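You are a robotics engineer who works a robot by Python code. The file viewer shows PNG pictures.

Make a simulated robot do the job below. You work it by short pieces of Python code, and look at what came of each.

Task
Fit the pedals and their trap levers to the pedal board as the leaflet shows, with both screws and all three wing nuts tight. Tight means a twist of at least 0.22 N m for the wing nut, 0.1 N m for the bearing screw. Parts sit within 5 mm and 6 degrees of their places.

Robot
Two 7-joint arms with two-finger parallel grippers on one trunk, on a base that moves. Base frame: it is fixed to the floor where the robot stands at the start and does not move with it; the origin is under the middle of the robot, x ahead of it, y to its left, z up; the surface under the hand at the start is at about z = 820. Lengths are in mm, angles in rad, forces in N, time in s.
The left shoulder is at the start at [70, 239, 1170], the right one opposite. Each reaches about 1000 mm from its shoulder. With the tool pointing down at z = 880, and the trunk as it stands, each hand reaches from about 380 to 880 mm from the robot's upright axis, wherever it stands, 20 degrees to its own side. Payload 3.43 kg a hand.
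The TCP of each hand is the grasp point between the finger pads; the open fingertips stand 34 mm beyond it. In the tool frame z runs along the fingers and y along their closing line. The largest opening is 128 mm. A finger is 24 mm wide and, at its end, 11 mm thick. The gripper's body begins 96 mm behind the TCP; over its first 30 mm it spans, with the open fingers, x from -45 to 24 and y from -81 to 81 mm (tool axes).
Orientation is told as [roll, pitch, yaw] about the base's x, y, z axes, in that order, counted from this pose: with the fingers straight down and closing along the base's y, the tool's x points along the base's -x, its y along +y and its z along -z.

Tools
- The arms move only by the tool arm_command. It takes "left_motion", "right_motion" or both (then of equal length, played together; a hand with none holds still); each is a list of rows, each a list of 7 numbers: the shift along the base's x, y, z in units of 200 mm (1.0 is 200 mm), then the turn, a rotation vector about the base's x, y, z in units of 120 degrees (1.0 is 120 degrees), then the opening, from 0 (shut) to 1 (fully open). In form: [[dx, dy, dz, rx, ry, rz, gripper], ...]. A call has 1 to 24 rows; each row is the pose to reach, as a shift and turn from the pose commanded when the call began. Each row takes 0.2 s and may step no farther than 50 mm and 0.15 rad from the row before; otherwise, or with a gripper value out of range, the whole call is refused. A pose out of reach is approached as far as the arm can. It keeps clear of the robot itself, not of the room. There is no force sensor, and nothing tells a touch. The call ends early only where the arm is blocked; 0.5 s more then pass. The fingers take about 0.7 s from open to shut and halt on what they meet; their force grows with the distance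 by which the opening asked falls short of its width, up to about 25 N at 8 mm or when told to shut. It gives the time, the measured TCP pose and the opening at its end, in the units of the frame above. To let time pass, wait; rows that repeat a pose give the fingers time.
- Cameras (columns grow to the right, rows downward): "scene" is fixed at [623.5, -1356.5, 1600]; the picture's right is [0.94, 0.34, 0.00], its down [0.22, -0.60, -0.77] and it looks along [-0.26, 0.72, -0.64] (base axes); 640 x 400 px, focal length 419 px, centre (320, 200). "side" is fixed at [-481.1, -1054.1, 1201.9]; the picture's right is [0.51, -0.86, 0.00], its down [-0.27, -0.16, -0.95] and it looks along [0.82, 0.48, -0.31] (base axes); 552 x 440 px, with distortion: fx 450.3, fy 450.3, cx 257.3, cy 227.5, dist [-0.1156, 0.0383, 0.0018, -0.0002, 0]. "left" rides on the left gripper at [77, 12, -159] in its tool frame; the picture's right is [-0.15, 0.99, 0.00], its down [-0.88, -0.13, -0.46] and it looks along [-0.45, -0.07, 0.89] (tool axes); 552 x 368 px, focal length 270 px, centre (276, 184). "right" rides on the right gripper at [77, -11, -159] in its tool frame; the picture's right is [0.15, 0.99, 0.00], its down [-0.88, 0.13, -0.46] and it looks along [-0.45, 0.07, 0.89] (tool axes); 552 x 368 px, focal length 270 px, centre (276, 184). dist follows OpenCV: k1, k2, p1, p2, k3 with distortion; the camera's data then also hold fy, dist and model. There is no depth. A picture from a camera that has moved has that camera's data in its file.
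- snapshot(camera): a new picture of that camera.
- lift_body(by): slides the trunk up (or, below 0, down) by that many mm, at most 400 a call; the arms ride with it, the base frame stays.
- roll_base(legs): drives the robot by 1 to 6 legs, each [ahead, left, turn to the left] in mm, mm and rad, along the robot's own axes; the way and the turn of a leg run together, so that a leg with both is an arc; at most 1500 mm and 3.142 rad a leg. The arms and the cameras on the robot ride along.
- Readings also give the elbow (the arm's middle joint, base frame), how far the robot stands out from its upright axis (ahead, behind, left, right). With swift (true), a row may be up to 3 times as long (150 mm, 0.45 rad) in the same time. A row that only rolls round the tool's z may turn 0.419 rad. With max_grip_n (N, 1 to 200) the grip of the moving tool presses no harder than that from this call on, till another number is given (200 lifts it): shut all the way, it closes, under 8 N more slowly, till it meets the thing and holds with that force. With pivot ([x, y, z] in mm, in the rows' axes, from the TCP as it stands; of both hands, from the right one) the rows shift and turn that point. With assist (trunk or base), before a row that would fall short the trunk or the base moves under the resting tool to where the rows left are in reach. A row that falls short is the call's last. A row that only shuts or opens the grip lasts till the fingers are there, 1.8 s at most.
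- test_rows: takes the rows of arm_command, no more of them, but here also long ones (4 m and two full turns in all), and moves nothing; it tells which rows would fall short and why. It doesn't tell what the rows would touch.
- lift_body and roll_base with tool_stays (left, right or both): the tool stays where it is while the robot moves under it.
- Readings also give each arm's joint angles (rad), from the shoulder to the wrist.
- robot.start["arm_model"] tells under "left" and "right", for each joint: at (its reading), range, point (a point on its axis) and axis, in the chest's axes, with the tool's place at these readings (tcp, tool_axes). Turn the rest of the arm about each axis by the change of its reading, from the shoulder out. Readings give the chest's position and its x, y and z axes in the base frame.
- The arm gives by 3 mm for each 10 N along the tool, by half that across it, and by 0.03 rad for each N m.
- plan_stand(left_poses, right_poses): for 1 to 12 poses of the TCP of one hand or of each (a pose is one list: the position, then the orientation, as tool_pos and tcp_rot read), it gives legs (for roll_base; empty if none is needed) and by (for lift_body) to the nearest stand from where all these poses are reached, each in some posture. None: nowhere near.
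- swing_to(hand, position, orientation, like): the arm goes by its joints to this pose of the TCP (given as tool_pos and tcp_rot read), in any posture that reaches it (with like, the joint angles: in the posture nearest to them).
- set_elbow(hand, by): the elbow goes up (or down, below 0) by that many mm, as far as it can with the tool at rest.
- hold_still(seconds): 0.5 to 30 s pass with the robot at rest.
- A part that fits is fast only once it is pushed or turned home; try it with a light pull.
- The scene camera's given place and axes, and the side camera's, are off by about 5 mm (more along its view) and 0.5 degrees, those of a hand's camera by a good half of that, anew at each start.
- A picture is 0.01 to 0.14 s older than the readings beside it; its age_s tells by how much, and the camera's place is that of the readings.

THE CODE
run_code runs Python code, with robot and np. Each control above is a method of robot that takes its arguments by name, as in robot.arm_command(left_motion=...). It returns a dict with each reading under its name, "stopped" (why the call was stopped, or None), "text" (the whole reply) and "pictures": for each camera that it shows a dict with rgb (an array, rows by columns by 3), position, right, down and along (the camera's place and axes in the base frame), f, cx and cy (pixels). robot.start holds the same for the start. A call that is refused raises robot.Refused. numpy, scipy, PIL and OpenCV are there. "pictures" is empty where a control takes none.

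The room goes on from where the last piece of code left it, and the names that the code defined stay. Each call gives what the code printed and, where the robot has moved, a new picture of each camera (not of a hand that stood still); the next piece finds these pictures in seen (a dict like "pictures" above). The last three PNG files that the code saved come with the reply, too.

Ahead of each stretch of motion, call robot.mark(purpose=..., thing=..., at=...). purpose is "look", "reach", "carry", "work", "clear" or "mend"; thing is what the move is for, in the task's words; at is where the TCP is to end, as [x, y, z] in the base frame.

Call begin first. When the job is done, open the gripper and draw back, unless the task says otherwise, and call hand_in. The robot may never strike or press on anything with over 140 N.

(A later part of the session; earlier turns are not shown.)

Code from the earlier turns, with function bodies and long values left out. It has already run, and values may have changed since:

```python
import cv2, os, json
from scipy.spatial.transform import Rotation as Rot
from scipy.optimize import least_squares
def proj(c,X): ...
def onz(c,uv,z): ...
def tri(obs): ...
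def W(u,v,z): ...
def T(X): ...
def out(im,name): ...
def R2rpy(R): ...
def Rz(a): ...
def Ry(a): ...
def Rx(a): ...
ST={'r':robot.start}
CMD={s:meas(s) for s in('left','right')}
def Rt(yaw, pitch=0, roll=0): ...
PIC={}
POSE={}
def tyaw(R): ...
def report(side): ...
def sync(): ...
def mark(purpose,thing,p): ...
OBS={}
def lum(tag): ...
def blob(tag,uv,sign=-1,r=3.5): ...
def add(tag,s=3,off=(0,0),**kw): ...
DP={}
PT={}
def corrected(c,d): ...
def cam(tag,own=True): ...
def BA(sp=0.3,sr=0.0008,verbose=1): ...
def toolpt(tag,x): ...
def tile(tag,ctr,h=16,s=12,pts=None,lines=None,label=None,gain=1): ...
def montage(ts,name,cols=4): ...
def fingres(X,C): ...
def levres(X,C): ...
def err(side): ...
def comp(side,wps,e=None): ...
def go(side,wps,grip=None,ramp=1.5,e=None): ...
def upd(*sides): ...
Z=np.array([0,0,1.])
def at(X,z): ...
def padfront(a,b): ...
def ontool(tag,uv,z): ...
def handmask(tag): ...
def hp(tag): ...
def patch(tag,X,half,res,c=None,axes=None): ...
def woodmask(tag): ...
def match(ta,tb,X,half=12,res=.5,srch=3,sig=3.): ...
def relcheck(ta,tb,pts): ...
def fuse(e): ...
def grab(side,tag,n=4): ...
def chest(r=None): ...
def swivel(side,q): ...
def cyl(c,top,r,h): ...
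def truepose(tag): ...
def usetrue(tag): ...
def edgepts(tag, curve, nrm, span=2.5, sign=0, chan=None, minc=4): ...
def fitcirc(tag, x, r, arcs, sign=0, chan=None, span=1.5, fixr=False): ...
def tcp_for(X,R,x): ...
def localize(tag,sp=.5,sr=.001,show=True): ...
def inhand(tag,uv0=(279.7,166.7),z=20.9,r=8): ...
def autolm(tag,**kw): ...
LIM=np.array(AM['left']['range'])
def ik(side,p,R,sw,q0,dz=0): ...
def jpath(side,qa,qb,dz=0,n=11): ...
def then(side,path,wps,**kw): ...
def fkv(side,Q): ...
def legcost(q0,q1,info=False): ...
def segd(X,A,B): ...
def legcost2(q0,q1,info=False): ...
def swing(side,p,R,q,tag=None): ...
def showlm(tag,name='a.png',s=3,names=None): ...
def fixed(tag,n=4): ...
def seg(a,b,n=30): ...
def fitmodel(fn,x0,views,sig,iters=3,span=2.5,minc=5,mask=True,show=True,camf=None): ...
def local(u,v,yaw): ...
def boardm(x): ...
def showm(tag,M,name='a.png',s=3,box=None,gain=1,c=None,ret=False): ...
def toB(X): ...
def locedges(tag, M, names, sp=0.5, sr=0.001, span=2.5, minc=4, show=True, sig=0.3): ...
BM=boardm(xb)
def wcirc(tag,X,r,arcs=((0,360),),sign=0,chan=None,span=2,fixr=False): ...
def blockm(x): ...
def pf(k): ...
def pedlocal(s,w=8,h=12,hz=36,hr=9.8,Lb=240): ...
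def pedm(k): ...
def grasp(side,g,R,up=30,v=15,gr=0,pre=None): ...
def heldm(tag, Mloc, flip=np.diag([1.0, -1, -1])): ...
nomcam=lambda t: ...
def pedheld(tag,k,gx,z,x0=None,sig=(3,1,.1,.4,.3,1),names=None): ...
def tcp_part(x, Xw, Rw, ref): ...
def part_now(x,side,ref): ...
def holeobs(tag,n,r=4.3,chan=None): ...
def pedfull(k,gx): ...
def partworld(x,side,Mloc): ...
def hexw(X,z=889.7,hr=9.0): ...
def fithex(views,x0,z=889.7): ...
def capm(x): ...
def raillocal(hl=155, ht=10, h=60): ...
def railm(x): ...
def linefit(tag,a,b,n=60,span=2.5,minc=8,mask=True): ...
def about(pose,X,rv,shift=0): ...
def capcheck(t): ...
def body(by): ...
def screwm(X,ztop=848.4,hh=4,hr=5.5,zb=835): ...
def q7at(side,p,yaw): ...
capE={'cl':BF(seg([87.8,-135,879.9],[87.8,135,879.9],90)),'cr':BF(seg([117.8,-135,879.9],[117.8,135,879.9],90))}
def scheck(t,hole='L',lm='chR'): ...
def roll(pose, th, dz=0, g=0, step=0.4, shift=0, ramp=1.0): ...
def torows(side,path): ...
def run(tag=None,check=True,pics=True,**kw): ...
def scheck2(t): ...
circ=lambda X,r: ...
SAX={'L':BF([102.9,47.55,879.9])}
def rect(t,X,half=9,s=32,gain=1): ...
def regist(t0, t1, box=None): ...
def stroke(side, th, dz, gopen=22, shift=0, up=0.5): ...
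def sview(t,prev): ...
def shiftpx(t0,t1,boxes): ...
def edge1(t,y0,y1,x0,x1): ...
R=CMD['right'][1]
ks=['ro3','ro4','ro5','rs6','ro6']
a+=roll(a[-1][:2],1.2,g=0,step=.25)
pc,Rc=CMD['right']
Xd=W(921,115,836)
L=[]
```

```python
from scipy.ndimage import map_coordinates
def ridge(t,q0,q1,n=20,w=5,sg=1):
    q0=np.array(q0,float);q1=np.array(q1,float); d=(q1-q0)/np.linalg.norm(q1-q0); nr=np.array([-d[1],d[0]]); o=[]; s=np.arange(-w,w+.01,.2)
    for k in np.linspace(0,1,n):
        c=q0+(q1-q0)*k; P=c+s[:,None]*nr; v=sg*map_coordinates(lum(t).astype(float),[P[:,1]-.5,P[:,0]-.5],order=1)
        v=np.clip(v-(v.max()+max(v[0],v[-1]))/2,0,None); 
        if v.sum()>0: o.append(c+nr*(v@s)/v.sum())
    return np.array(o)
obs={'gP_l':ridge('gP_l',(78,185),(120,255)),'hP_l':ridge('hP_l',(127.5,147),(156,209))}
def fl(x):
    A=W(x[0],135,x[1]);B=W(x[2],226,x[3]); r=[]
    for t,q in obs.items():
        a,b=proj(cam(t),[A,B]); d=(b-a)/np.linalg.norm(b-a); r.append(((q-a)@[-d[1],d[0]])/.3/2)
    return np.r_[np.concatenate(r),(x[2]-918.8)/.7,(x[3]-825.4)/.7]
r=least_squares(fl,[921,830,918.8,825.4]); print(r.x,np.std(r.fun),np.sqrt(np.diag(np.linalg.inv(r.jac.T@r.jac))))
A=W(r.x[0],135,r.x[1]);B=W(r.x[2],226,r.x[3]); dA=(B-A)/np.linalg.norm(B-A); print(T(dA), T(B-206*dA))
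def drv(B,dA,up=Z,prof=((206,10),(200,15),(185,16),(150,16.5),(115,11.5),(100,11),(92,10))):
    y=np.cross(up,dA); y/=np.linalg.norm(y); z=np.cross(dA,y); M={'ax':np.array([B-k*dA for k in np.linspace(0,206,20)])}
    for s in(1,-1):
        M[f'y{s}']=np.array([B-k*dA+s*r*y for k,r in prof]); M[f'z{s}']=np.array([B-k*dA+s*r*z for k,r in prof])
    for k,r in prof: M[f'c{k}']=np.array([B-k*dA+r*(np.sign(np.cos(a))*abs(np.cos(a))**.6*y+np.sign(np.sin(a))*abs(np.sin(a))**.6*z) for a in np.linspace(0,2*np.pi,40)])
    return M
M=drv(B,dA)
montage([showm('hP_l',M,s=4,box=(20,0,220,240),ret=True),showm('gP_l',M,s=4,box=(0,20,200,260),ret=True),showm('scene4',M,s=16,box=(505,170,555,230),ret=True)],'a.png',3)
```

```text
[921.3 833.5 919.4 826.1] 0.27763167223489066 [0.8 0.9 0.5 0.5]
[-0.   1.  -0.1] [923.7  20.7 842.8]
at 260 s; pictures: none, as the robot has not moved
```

```python
CNT=[0]
def fn():
    CNT[0]+=1; return f'p{CNT[0]}.png'
montage([showm('hP_l',M,s=4,box=(20,0,220,240),ret=True),showm('gP_l',M,s=4,box=(0,20,200,260),ret=True),showm('scene4',M,s=16,box=(505,170,555,230),ret=True)],fn(),2)
```

```text
at 260 s; pictures: p1.png
```

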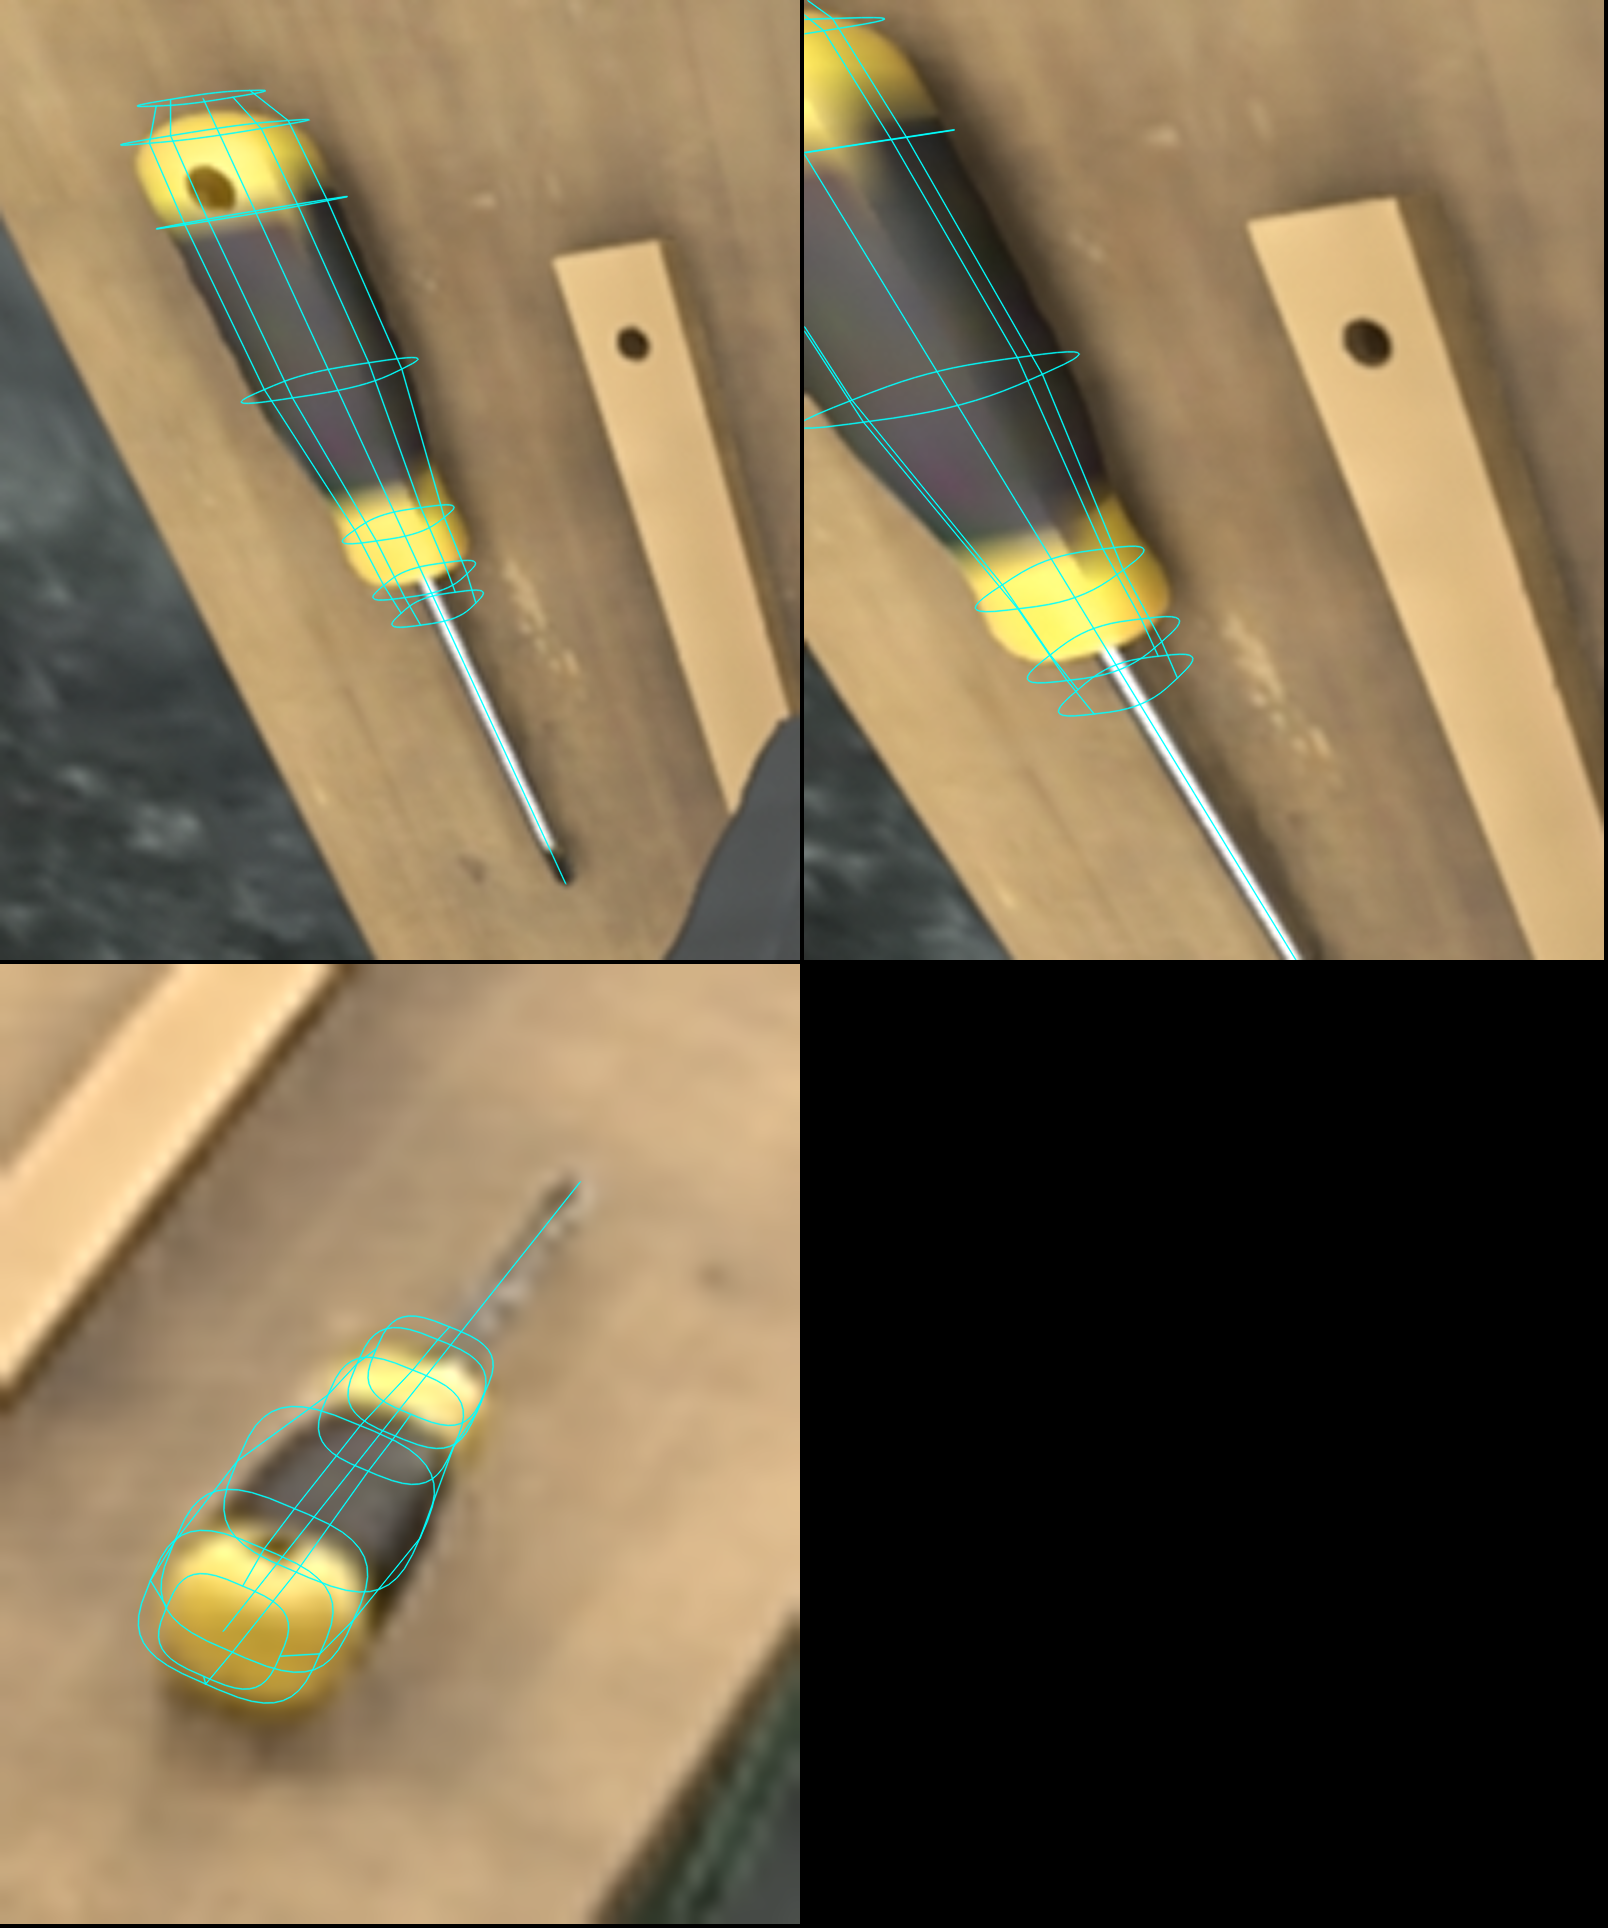

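```python
upd('left','right'); p,R=POSE['right']; pl,Rl=POSE['left']
WATCH=W(620,-345,945)
ar=go('right',[dict(p=p+30*Z,R=Rt(95),g=30,v=30,b=15),dict(p=W(617,-270,985),R=Rt(180,0,10),g=45),dict(p=W(620,-325,975),R=Rt(250,0,38)),dict(p=WATCH,R=Rt(270,0,50))])
al=go('left',[dict(p=W(693,115,1000),R=Rt(270,0,45),g=58,w=.09)])
print(len(ar),len(al))
try: run('w0',right=ar,left=al,check='only')
except RuntimeError as e: print(e)
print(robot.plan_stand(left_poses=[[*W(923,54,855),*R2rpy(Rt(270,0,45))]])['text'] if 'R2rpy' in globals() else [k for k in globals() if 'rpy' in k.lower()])
```

```text
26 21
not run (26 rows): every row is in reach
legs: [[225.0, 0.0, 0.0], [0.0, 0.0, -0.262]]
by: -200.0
at 260 s; pictures: scene, side
```

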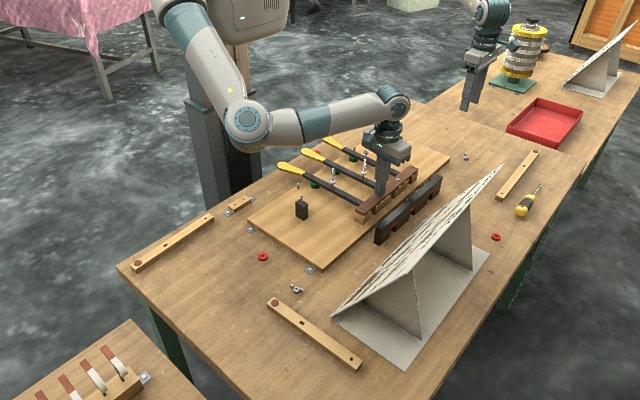

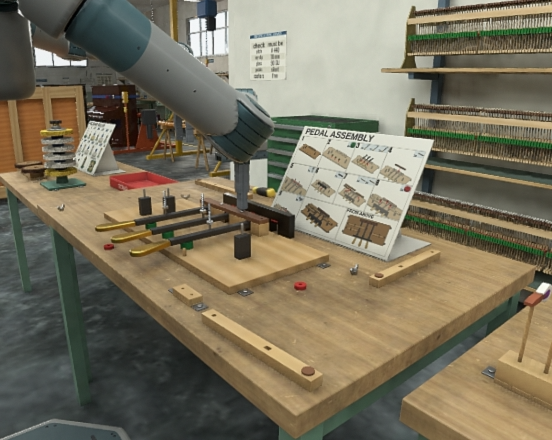

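```python
ALPHA=np.radians(41.6); dT=np.array([np.sin(ALPHA),0,np.cos(ALPHA)]); tipT=np.array([-3,0,22.])+155*dT
def drvpose(X,az,tip=None,d=None):
    # hand pose that stands the driver upright with its tip at X; the hand leans toward azimuth az (table frame)
    tip=tipT if tip is None else tip; d=dT if d is None else d
    R=Rt(az+180)@Ry(-np.arctan2(d[0],d[2])); k=np.cross(R@d,-Z); R=Rot.from_rotvec(k).as_matrix()@R
    return np.array(X)-R@tip,R
p_,R_=drvpose(at(SAX['L'],882),90); print(T(p_),T(R_@dT),T(R_[:,2]),T(R_[:,0]))
def chain(side,poses,b,dz=0,sw=None):
    q=np.array(ST['r'][side+'_joint angles']); sw=swivel(side,q)[0] if sw is None else sw
    for nm,(p,R) in poses:
        q,e=ik(side,p-W(b,0,0),R,sw,q,dz); s,sh,el,wr=swivel(side,q); cp,cR=chest()
        print(nm,np.round(q,2).tolist(),'res',round(e,3),'dist',round(np.linalg.norm(wr-sh)),'elbow',T(cp+dz*Z+cR@el+W(b,0,0)).round())
print(swivel('left',np.array(ST['r']['left_joint angles']))[0])
ps=[('pre',(W(923,115,1000),Rt(270,0,45))),('grasp',(W(923,54,855),Rt(270,0,45))),('mid',(W(800,50,1020),Rt(270,0,0)))]
for h in 'LR':
    for az in(100,90,60,30,0,-30,-45): ps.append((h+str(az),drvpose(at(SAX[h],882),az)))
chain('left',ps,230)
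```

```text
[ 613.7 -114.3 1051.5] [ 0. -0. -1.] [-0.  -0.7 -0.7] [ 0.   0.7 -0.7]
88.72896435864492
pre [1.27, 0.39, -1.65, 1.24, -2.28, 1.91, 2.44] res 0.0 dist 664 elbow [ 694.  177. 1263.]
grasp [1.08, 0.12, -1.71, 0.76, -2.34, 1.66, 2.42] res 0.0 dist 736 elbow [ 682.   61. 1183.]
mid [1.33, 0.8, -1.6, 1.87, -1.79, 1.43, 2.66] res 0.0 dist 513 elbow [ 617.  329. 1310.]
L100 [0.92, 0.99, -1.41, 2.41, -1.97, 0.79, 3.0] res 0.101 dist 346 elbow [ 519.  382. 1232.]
L90 [1.12, 0.95, -1.61, 2.4, -1.95, 0.78, 3.0] res 0.002 dist 349 elbow [ 553.  373. 1267.]
L60 [1.24, 0.83, -1.64, 2.15, -1.35, 0.95, 2.18] res 0.0 dist 427 elbow [ 601.  337. 1283.]
L30 [1.31, 0.63, -1.67, 1.93, -1.13, 1.26, 1.68] res 0.0 dist 494 elbow [ 657.  270. 1291.]
L0 [1.35, 0.42, -1.7, 1.78, -1.11, 1.56, 1.33] res 0.0 dist 537 elbow [ 698.  188. 1294.]
L-30 [1.36, 0.23, -1.74, 1.72, -1.2, 1.79, 1.02] res 0.0 dist 552 elbow [ 719.  111. 1294.]
L-45 [1.36, 0.16, -1.76, 1.74, -1.27, 1.88, 0.88] res 0.0 dist 548 elbow [ 723.   78. 1294.]
R100 [1.02, 0.74, -1.51, 2.28, -1.91, 0.76, 3.0] res 0.23 dist 387 elbow [ 596.  306. 1211.]
R90 [1.16, 0.7, -1.64, 2.27, -1.89, 0.75, 3.0] res 0.119 dist 390 elbow [ 624.  294. 1245.]
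R60 [1.31, 0.59, -1.72, 2.1, -1.44, 0.84, 2.39] res 0.0 dist 445 elbow [ 665.  255. 1285.]
R30 [1.35, 0.41, -1.72, 1.84, -1.12, 1.17, 1.78] res 0.0 dist 521 elbow [ 699.  185. 1292.]
R0 [1.37, 0.2, -1.73, 1.63, -1.07, 1.51, 1.37] res 0.0 dist 577 elbow [ 721.   98. 1296.]
R-30 [1.37, 0.01, -1.75, 1.51, -1.15, 1.78, 1.02] res 0.0 dist 604 elbow [ 724.   15. 1297.]
R-45 [1.37, -0.07, -1.77, 1.5, -1.23, 1.88, 0.86] res 0.0 dist 606 elbow [ 720.  -19. 1297.]
at 260 s; pictures: none, as the robot has not moved
```

```python
mark('reach','screwdriver',W(923,54,855))
run('w0',right=ar,left=al)
r=robot.roll_base(legs=[[230,0,0]],tool_stays='right'); ST['r']=r; print(r['text'])
sync(); print(T([*r['robot x, y, heading'][:2],0]))
for s in('left','right'): report(s)
```

```text
left tcp [691.75, 112.08, 1002.73] rot [-0.26, 45.04, -89.99] | err [-2.53, 1.46, 2.05] [0.05, -0.0, -0.02] | grip 58.9 q [1.32, 0.4, -1.74, 1.26, -2.19, 1.88, 2.48] t 267.3
right tcp [620.32, -345.64, 944.65] rot [0.23, 50.01, -89.76] | err [2.36, -0.45, -0.96] [-0.01, -0.2, -0.05] | grip 44.7 q [0.76, 0.69, -1.0, 1.44, -1.35, 1.06, -1.24] t 267.3
time: 272.4
left_tool_pos: [895.3, -241.9, 1002.1]
left_tcp_rot: [-0.005, 0.786, -1.953]
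left_grip_width: 58.9
left_joint angles: [1.323, 0.398, -1.742, 1.257, -2.189, 1.881, 2.482]
left_elbow: [708.9, -96.9, 1280.3]
right_tool_pos: [443.3, -550.9, 945.0]
right_tcp_rot: [0.004, 0.873, -1.95]
right_grip_width: 44.7
right_joint angles: [0.428, 1.026, -1.054, 2.133, -1.642, 0.742, -0.899]
right_elbow: [87.3, -892.4, 1169.5]
trunk travel left (down, up): [-867.0, 73.0]
robot x, y, heading: [142.0, -271.4, -0.387]
stands out: [755.0, 299.0, 455.0, 674.0]
chest position: [143.8, -273.8, 1386.9]
chest axes: [[0.9266, -0.376, -0.0038], [0.376, 0.9266, 0.0008], [0.0032, -0.0022, 1.0]]
[ 233.3 -198.4    0. ]
left tcp [921.1, 111.91, 1001.23] rot [-0.21, 45.04, -89.83] | err [0.0, 0.0, 0.0] [0.0, 0.0, 0.0] | grip 58.9 q [1.32, 0.4, -1.74, 1.26, -2.19, 1.88, 2.48] t 272.4
right tcp [619.17, -345.11, 944.47] rot [0.22, 50.03, -89.74] | err [0.0, 0.0, 0.0] [0.0, 0.0, 0.0] | grip 44.7 q [0.43, 1.03, -1.05, 2.13, -1.64, 0.74, -0.9] t 272.4
at 272 s; pictures: scene, right, left, side
```

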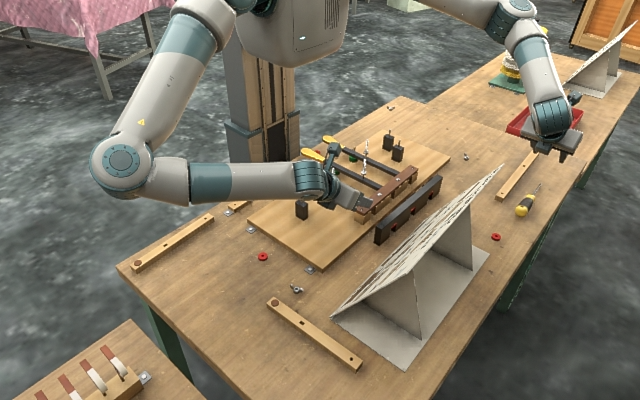

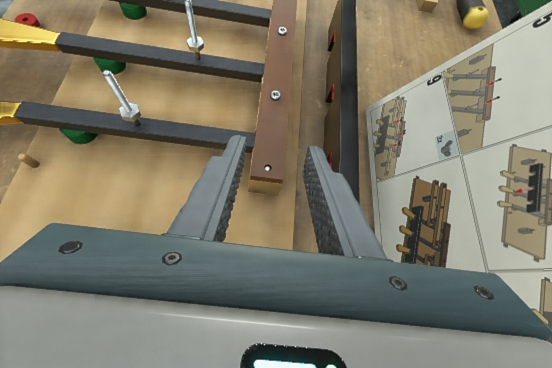

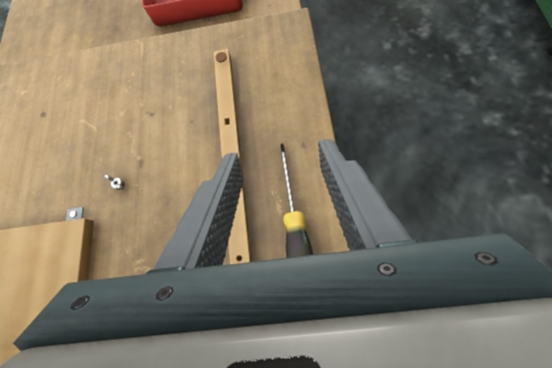

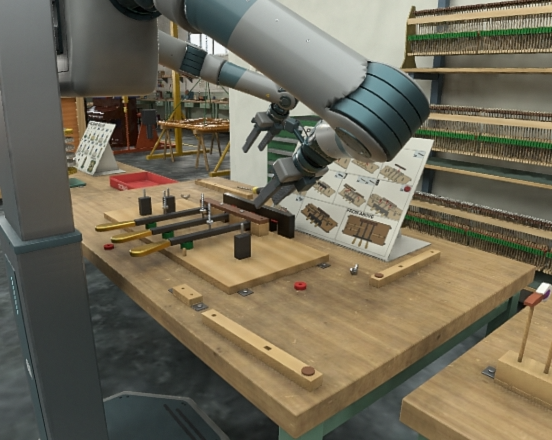

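```python
grab('left','d0'); grab('right','w1',8); upd('left','right')
autolm('d0',As=-4,Ar=-4,N2=-3,bBL=4); localize('d0',sp=1,sr=.002)
locedges('w1',{**BM,**capE},['back','cl','cr'],minc=3,sp=1,sr=.002)
c=cam('w1'); 
montage([tile('d0',proj(cam('d0'),PT['sdt'])[0],14,16,pts=proj(cam('d0'),[PT['sdt'],B])),tile('d0',(293,225),35,6,pts=proj(cam('d0'),[B-k*dA for k in(100,120,140)]))]+[tile('w1',proj(c,X)[0],14,16,pts=proj(c,[X,X+4*Z])) for X in(SAX['L'],SAX['R'],at(PT['cpR'],879.9))],fn(),3)
```

```text
d0 dp [0.14, 0.09, -0.53] [-0.02, -0.01, -0.02] {'As': [-0.0, -0.1], 'Ar': [0.0, 0.1], 'N2': [-0.1, -0.1], 'bBL': [0.3, 0.0]}
w1 dp [-0.22, 0.37, 1.08] [0.05, -0.01, -0.07] back(64)-0.02 cl(75)0.48 cr(57)-0.14 {}
at 272 s; pictures: p2.png
```

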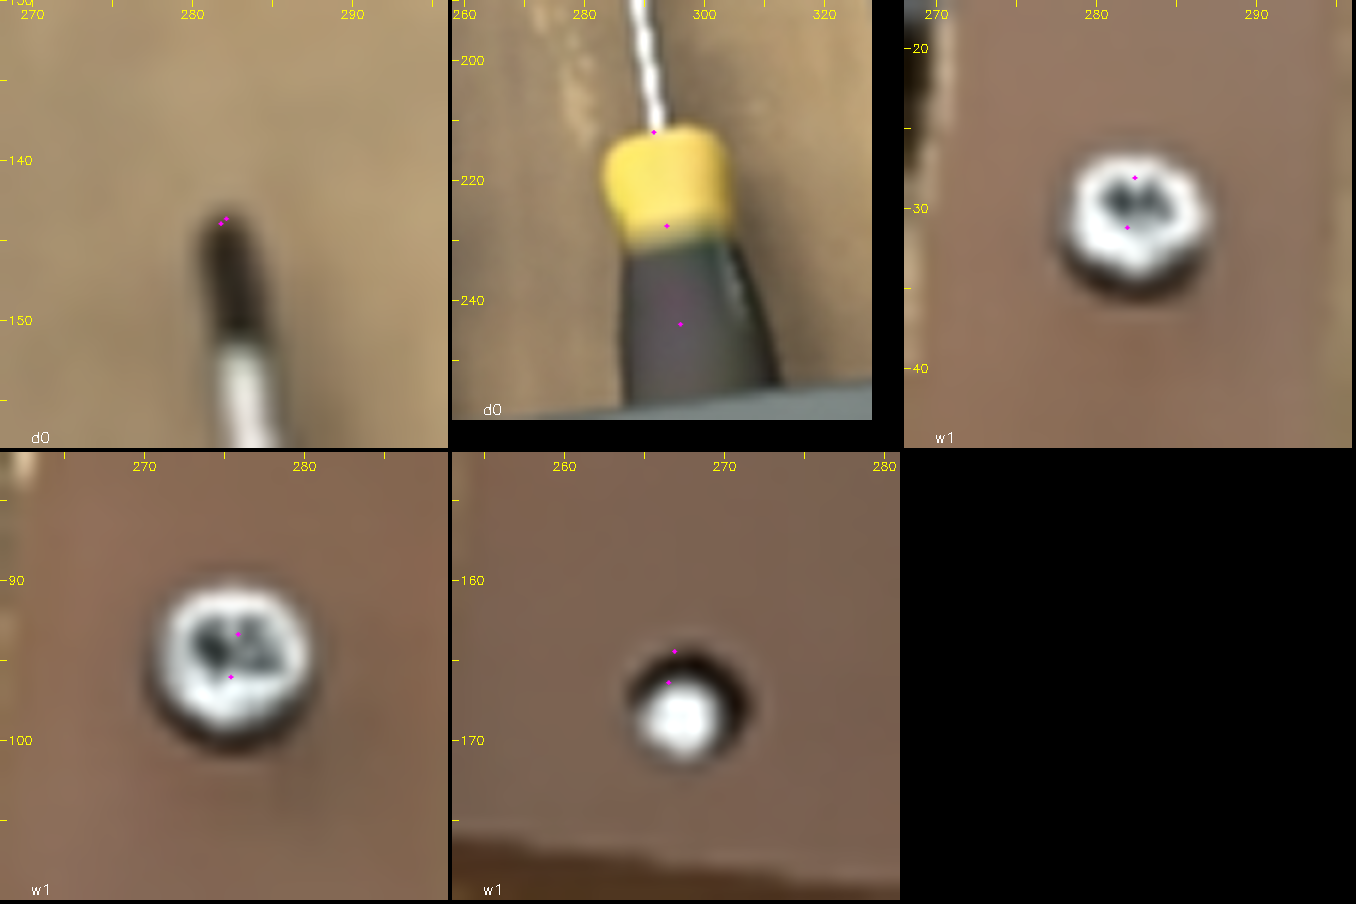

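```python
obs['d0']=ridge('d0',(283.2,153),(291.8,209),w=4)
add('d0',s=1,sdt=(281.7-.5,143.6-.5))
print(T(tri([(cam(t),OBS[t,'sdt'][0]) for t in('hP_l','hL1','hovG_l','d0')])[0]))
r=least_squares(lambda x:np.r_[fl(x),(x[1]-831)/.8],[921,830,918.8,825.4]); print(r.x,np.std(r.fun))
A=W(r.x[0],135,r.x[1]);B=W(r.x[2],226.3,r.x[3]); dA=(B-A)/np.linalg.norm(B-A); print(T(dA).tolist(),T(B-155*dA),T(B-188*dA))
hd=np.arctan2(-T(dA)[0],T(dA)[1]); Rg=Rz(hd)@Rt(270,0,45)
C=B-157*dA; # contact centre on the handle's axis
# TCP so that the lowest finger corner is 2.5 mm above the table and the pad's contact line is centred on C
gz=855.0; s_=(gz-C[2])/np.cos(np.pi/4); Xc=C+dA*4; g=Xc-Rg[:,2]*(gz-Xc[2])/np.cos(np.pi/4); print(T(g),s_,np.degrees(hd))
DG=dict(g=g,R=Rg,B=B.copy(),dA=dA.copy())
a=go('left',[dict(p=g+W(0,22,85),R=Rg,g=56,b=30),dict(p=g+38*Z,v=25)])
run('d1',left=a); 
autolm('d1',As=-5,Ar=-5,N2=-4); localize('d1',sp=.7,sr=.0015)
showm('d1',drv(B,dA,prof=((200,10),(185,15),(150,15.5),(122,11),(106,11))),fn(),s=4,box=(150,0,450,270))
```

```text
[918.8 226.1 825.6]
[922.  832.6 918.8 826.7] 0.4146772981107389
[-0.03463422099232141, 0.9973388611495795, -0.0641534627055701] [924.2  71.7 836.7] [925.3  38.8 838.8]
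[924.8  55.3 855. ] 25.714450357043745 1.9888902931319674
left tcp [926.57, 55.56, 893.16] rot [-0.06, 44.84, -88.02] | err [2.02, 0.07, 0.63] [-0.15, 0.03, 0.0] | grip 56.1 q [1.17, 0.17, -1.76, 0.88, -2.24, 1.73, 2.48] t 274.1
d1 dp [0.09, 0.94, -0.74] [-0.04, 0.01, 0.2] {'As': [-0.4, -0.3], 'Ar': [0.2, 0.3], 'N2': [0.1, 0.1]}
at 274 s; pictures: scene, left, side, p3.png
```

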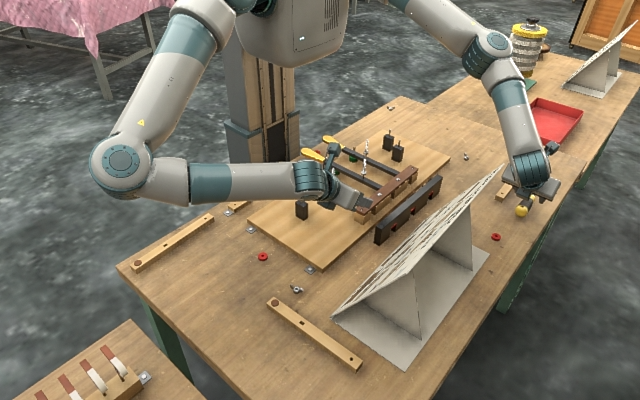

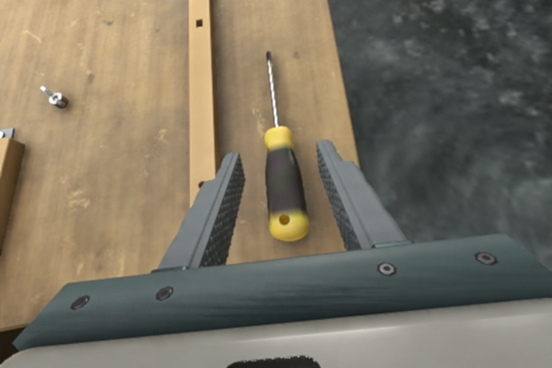

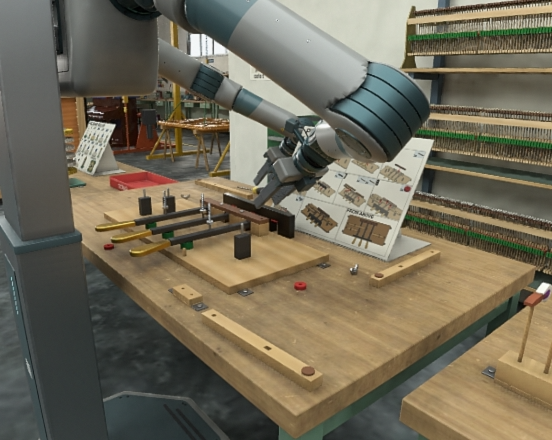

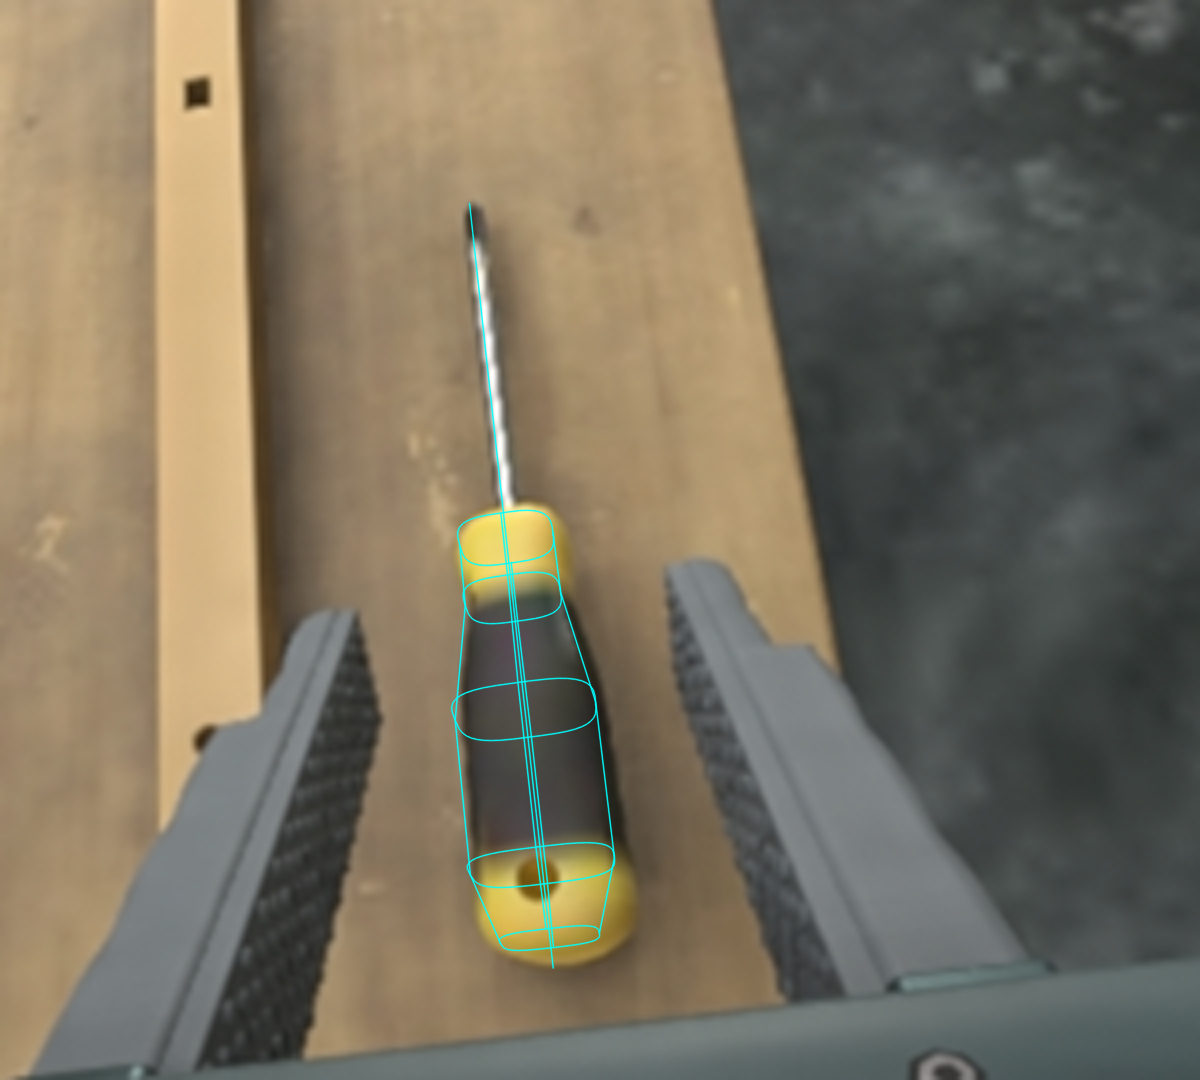

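```python
c=cam('d1'); 
for row,k in((180,152),(215,182)):
    v=lum('d1')[row,255:320].astype(int); print(row,v.tolist())
xm=[onz(c,q,836) for q in((283.8,180),(288.3,222))]; print([T(x) for x in xm])
g=DG['g']+W(1.4,0,0); DG['g']=g; Rg=Rz(np.radians(.3))@DG['R']; DG['R']=Rg
a=go('left',[dict(p=g,R=Rg,v=13)]); a+=[a[-1]]
run('d2',left=a)
run('d3',left=[(a[-1][0],a[-1][1],0)]*2,max_grip_n=200)
montage([showm(t,drv(B,dA,prof=((200,10),(185,15),(150,15.5),(122,11),(106,11))),s=4,box=(200,0,360,270),ret=True) for t in('d2','d3')],fn(),2)
```

```text
180 [125, 126, 127, 129, 129, 129, 127, 127, 129, 123, 88, 54, 54, 62, 66, 69, 71, 73, 74, 74, 75, 75, 76, 77, 77, 77, 76, 74, 73, 73, 71, 69, 66, 64, 61, 60, 58, 55, 52, 51, 47, 44, 39, 34, 32, 30, 40, 65, 83, 87, 87, 89, 89, 89, 91, 92, 95, 97, 98, 101, 103, 103, 103, 102, 103]
215 [115, 115, 117, 118, 118, 119, 120, 119, 117, 113, 110, 109, 102, 81, 86, 106, 116, 115, 114, 119, 121, 125, 129, 133, 135, 124, 110, 102, 99, 100, 101, 105, 114, 135, 153, 157, 155, 155, 155, 152, 149, 146, 145, 143, 138, 135, 127, 111, 99, 92, 84, 75, 65, 68, 74, 76, 76, 76, 78, 82, 87, 89, 91, 91, 92]
[array([926.1,  74.6, 836. ]), array([927. ,  37.6, 836. ])]
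left tcp [924.13, 55.73, 854.04] rot [0.03, 45.2, -87.9] | err [-0.0, -0.49, 0.12] [0.11, -0.04, -0.02] | grip 56.1 q [1.11, 0.11, -1.78, 0.73, -2.26, 1.65, 2.44] t 275.8
left tcp [924.04, 55.83, 854.37] rot [-0.17, 45.34, -88.09] | err [-0.1, -0.38, 0.45] [0.24, 0.11, -0.06] | grip 33.0 q [1.11, 0.11, -1.78, 0.72, -2.26, 1.65, 2.44] t 276.6
at 277 s; pictures: scene, left, side, p4.png
```

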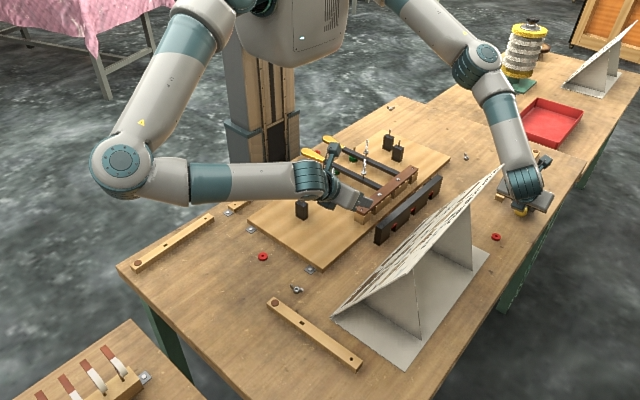

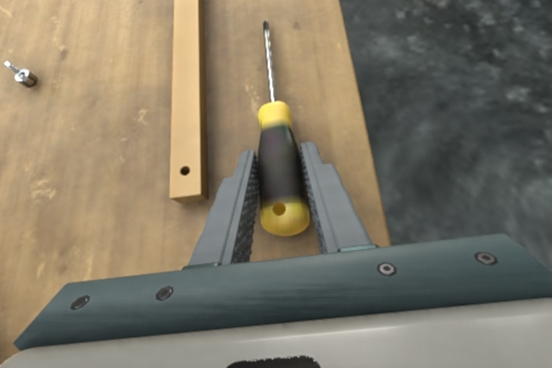

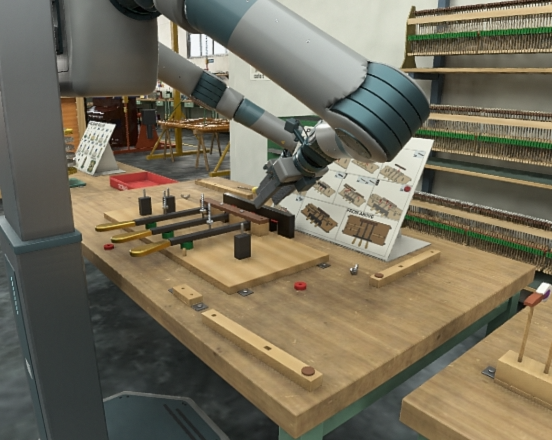

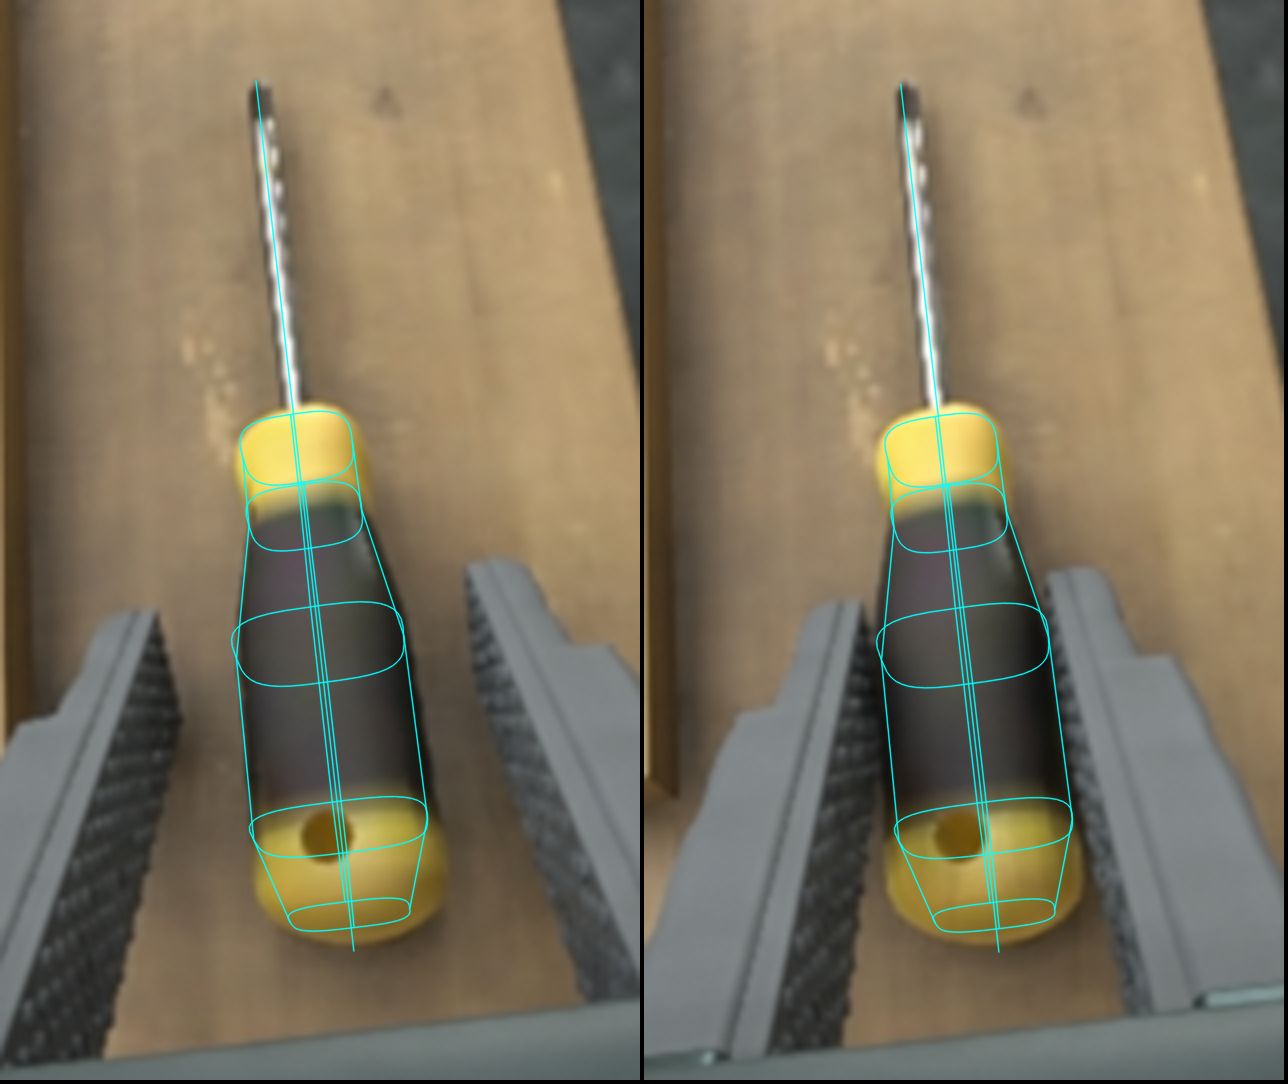

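```python
autolm('d3',Ar=-5.5,N2=-4); localize('d3',sp=.6,sr=.001)
c=cam('d3'); q=ridge('d3',(266.5,32),(272.8,98),w=4.5); tp=(265.2,21.3)
Bt=onz(c,tp,826.2); At=onz(c,q[-3:].mean(0),832.0); p,R=POSE['left']
dW=(Bt-At)/np.linalg.norm(Bt-At); dW[2]=-0.058; dW/=np.linalg.norm(dW)
tipT=R.T@(Bt-p); dT=R.T@dW; print(T(Bt),T(dW).tolist(),tipT,dT.tolist(),np.degrees(np.arctan2(dT[0],dT[2])))
DG['held']=(p.copy(),R.copy())
SH={h:at(SAX[h],883.9) for h in 'LR'}
P1,R1_=drvpose(SH['L']+W(25,25,62),82); P2,R2_=drvpose(SH['L']+9*Z,80)
mark('carry','screwdriver',P2)
a=go('left',[dict(p=p+W(0,4,45),R=R,v=22,b=20),dict(p=W(895,70,985),R=Rt(268,0,32),b=50),dict(p=W(775,20,1085),R=Rt(266,0,-5),b=60),dict(p=P1,R=R1_,b=35),dict(p=P2,R=R2_,v=20)],e=(np.zeros(3),np.eye(3)))
print(len(a),[T(p_+R_@tipT).round().tolist() for p_,R_,g_ in a[::2]])
a+=[a[-1]]
run('e1',left=a); grab('right','e1R',8)
montage([tile('e1',(268,28),28,12,gain=1.2),tile('d3',(268,28),28,12),tile('e1R',(283,26),26,12,gain=1.2)],fn(),3)
```

```text
d3 dp [0.8, 0.26, -1.18] [-0.02, 0.06, 0.02] {'Ar': [0.4, 0.1], 'N2': [-0.3, -0.0]}
[920.2 226.9 826.2] [-0.021481398501599143, 0.9980837342105713, -0.05802938068510979] [ 99.9   1.8 142.7] [0.6600215897078145, 0.014697979462362646, 0.7511028361811004] 41.30695777679548
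18 [[920.0, 228.0, 831.0], [918.0, 231.0, 873.0], [893.0, 224.0, 914.0], [848.0, 181.0, 919.0], [797.0, 122.0, 927.0], [739.0, 41.0, 931.0], [676.0, -52.0, 937.0], [632.0, -113.0, 929.0], [616.0, -129.0, 898.0]]
left tcp [618.49, -111.79, 1066.63] rot [-1.18, -41.27, -99.23] | err [0.72, 0.65, 0.56] [0.04, 0.04, -0.0] | grip 32.9 q [0.89, 0.91, -1.21, 2.33, -1.66, 1.06, 2.66] t 280.6
at 281 s; pictures: scene, left, side
```

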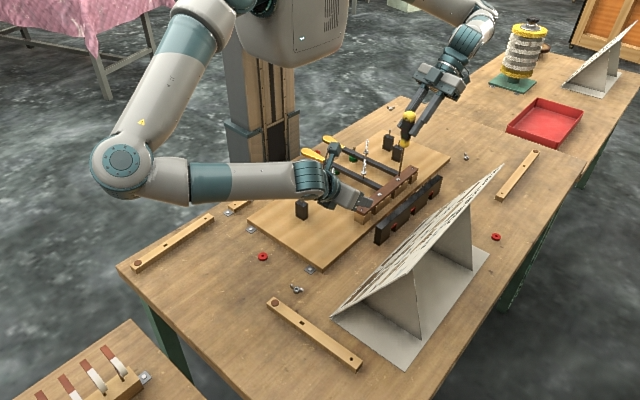

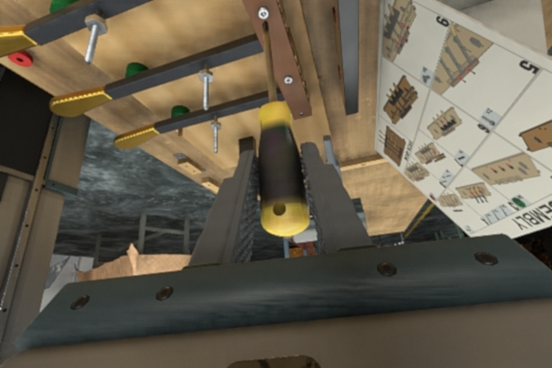

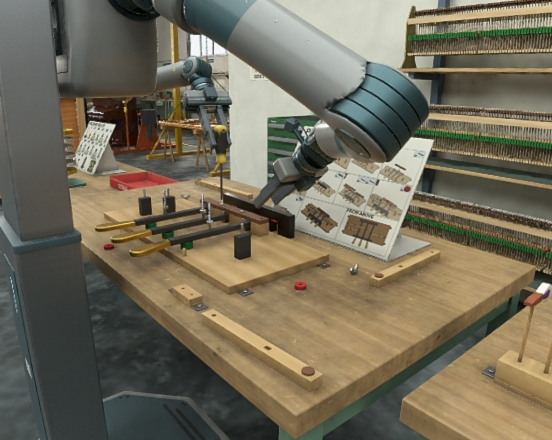

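```python
grab('left','e1',8)
def tipview(t,h,name=None):
    p,R=PIC[t]['tcp']; X=p+R@tipT; d=R@dT
    ts=[]
    for k in(t,t+'R'):
        c=cam(k); ctr=proj(c,SH[h]+3*Z)[0]
        ts.append(tile(k,ctr,16,22,gain=1.25,pts=proj(c,[X,SH[h]]),lines=[proj(c,[X-d*40,X-d*12])]))
    montage(ts,fn(),2)
DP['e1R']=DP['w1']; tipview('e1','L')
```

```text
at 281 s; pictures: p6.png
```

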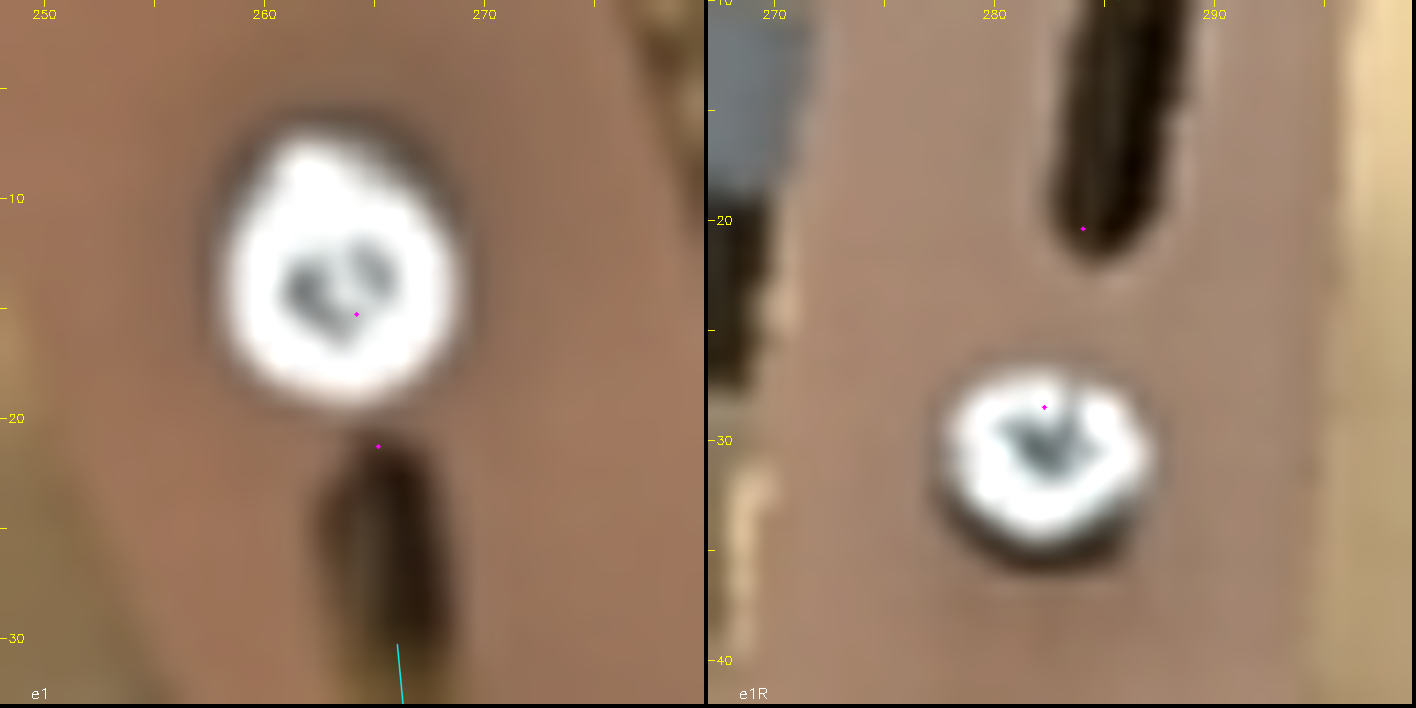

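```python
def off(t,tipL,tipR,hL,hR):
    Xt,r1=tri([(cam(t),tipL),(cam(t+'R'),tipR)]); Xh,r2=tri([(cam(t),hL),(cam(t+'R'),hR)])
    p,R=PIC[t]['tcp']; print('tip',T(Xt),r1,'head',T(Xh),r2,'d',np.round(T(Xh-Xt),2).tolist(),'tip in tool',R.T@(Xt-p)); return Xh-Xt
d=off('e1',(265.3,21.6),(284.7,21.2),(263.3,14.0),(282.4,30.2))
# shaft direction from the right camera, the scene and the side camera
fixed('scene6'); fixed('side6'); p,R=PIC['e1']['tcp']; X=p+R@tipT; dd=R@dT; print(T(dd).tolist())
ax=np.array([X-k*dd for k in np.linspace(0,203,12)])
montage([tile('e1R',(285,20),20,14,pts=proj(cam('e1R'),ax[:2]))]+[tile(k,proj(cam(k),ax[5])[0],40,10,pts=proj(cam(k),ax)) for k in('scene6','side6')],fn(),3)
```

```text
tip [ 614.7 -131.   893.1] [[0.5, -0.1], [-0.4, -0.1]] head [ 613.5 -131.1  881.9] [[0.6, -0.2], [-0.5, -0.2]] d [-1.16, -0.12, -11.28] tip in tool [ 99.8   2.3 143.3]
[-0.0006711412353347194, 0.0006668076968149428, -0.9999995524683687]
at 281 s; pictures: none, as the robot has not moved
```

```python
_out=out
def out(im,name):
    k=min(1,1960/max(im.shape[:2]))
    _out(cv2.resize(im,None,fx=k,fy=k,interpolation=cv2.INTER_AREA) if k<1 else im,name)
montage([tile(k,proj(cam(k),ax[5])[0],36,11,pts=proj(cam(k),ax)) for k in('scene6','side6')],fn(),2)
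```

```text
at 281 s; pictures: p8.png
```

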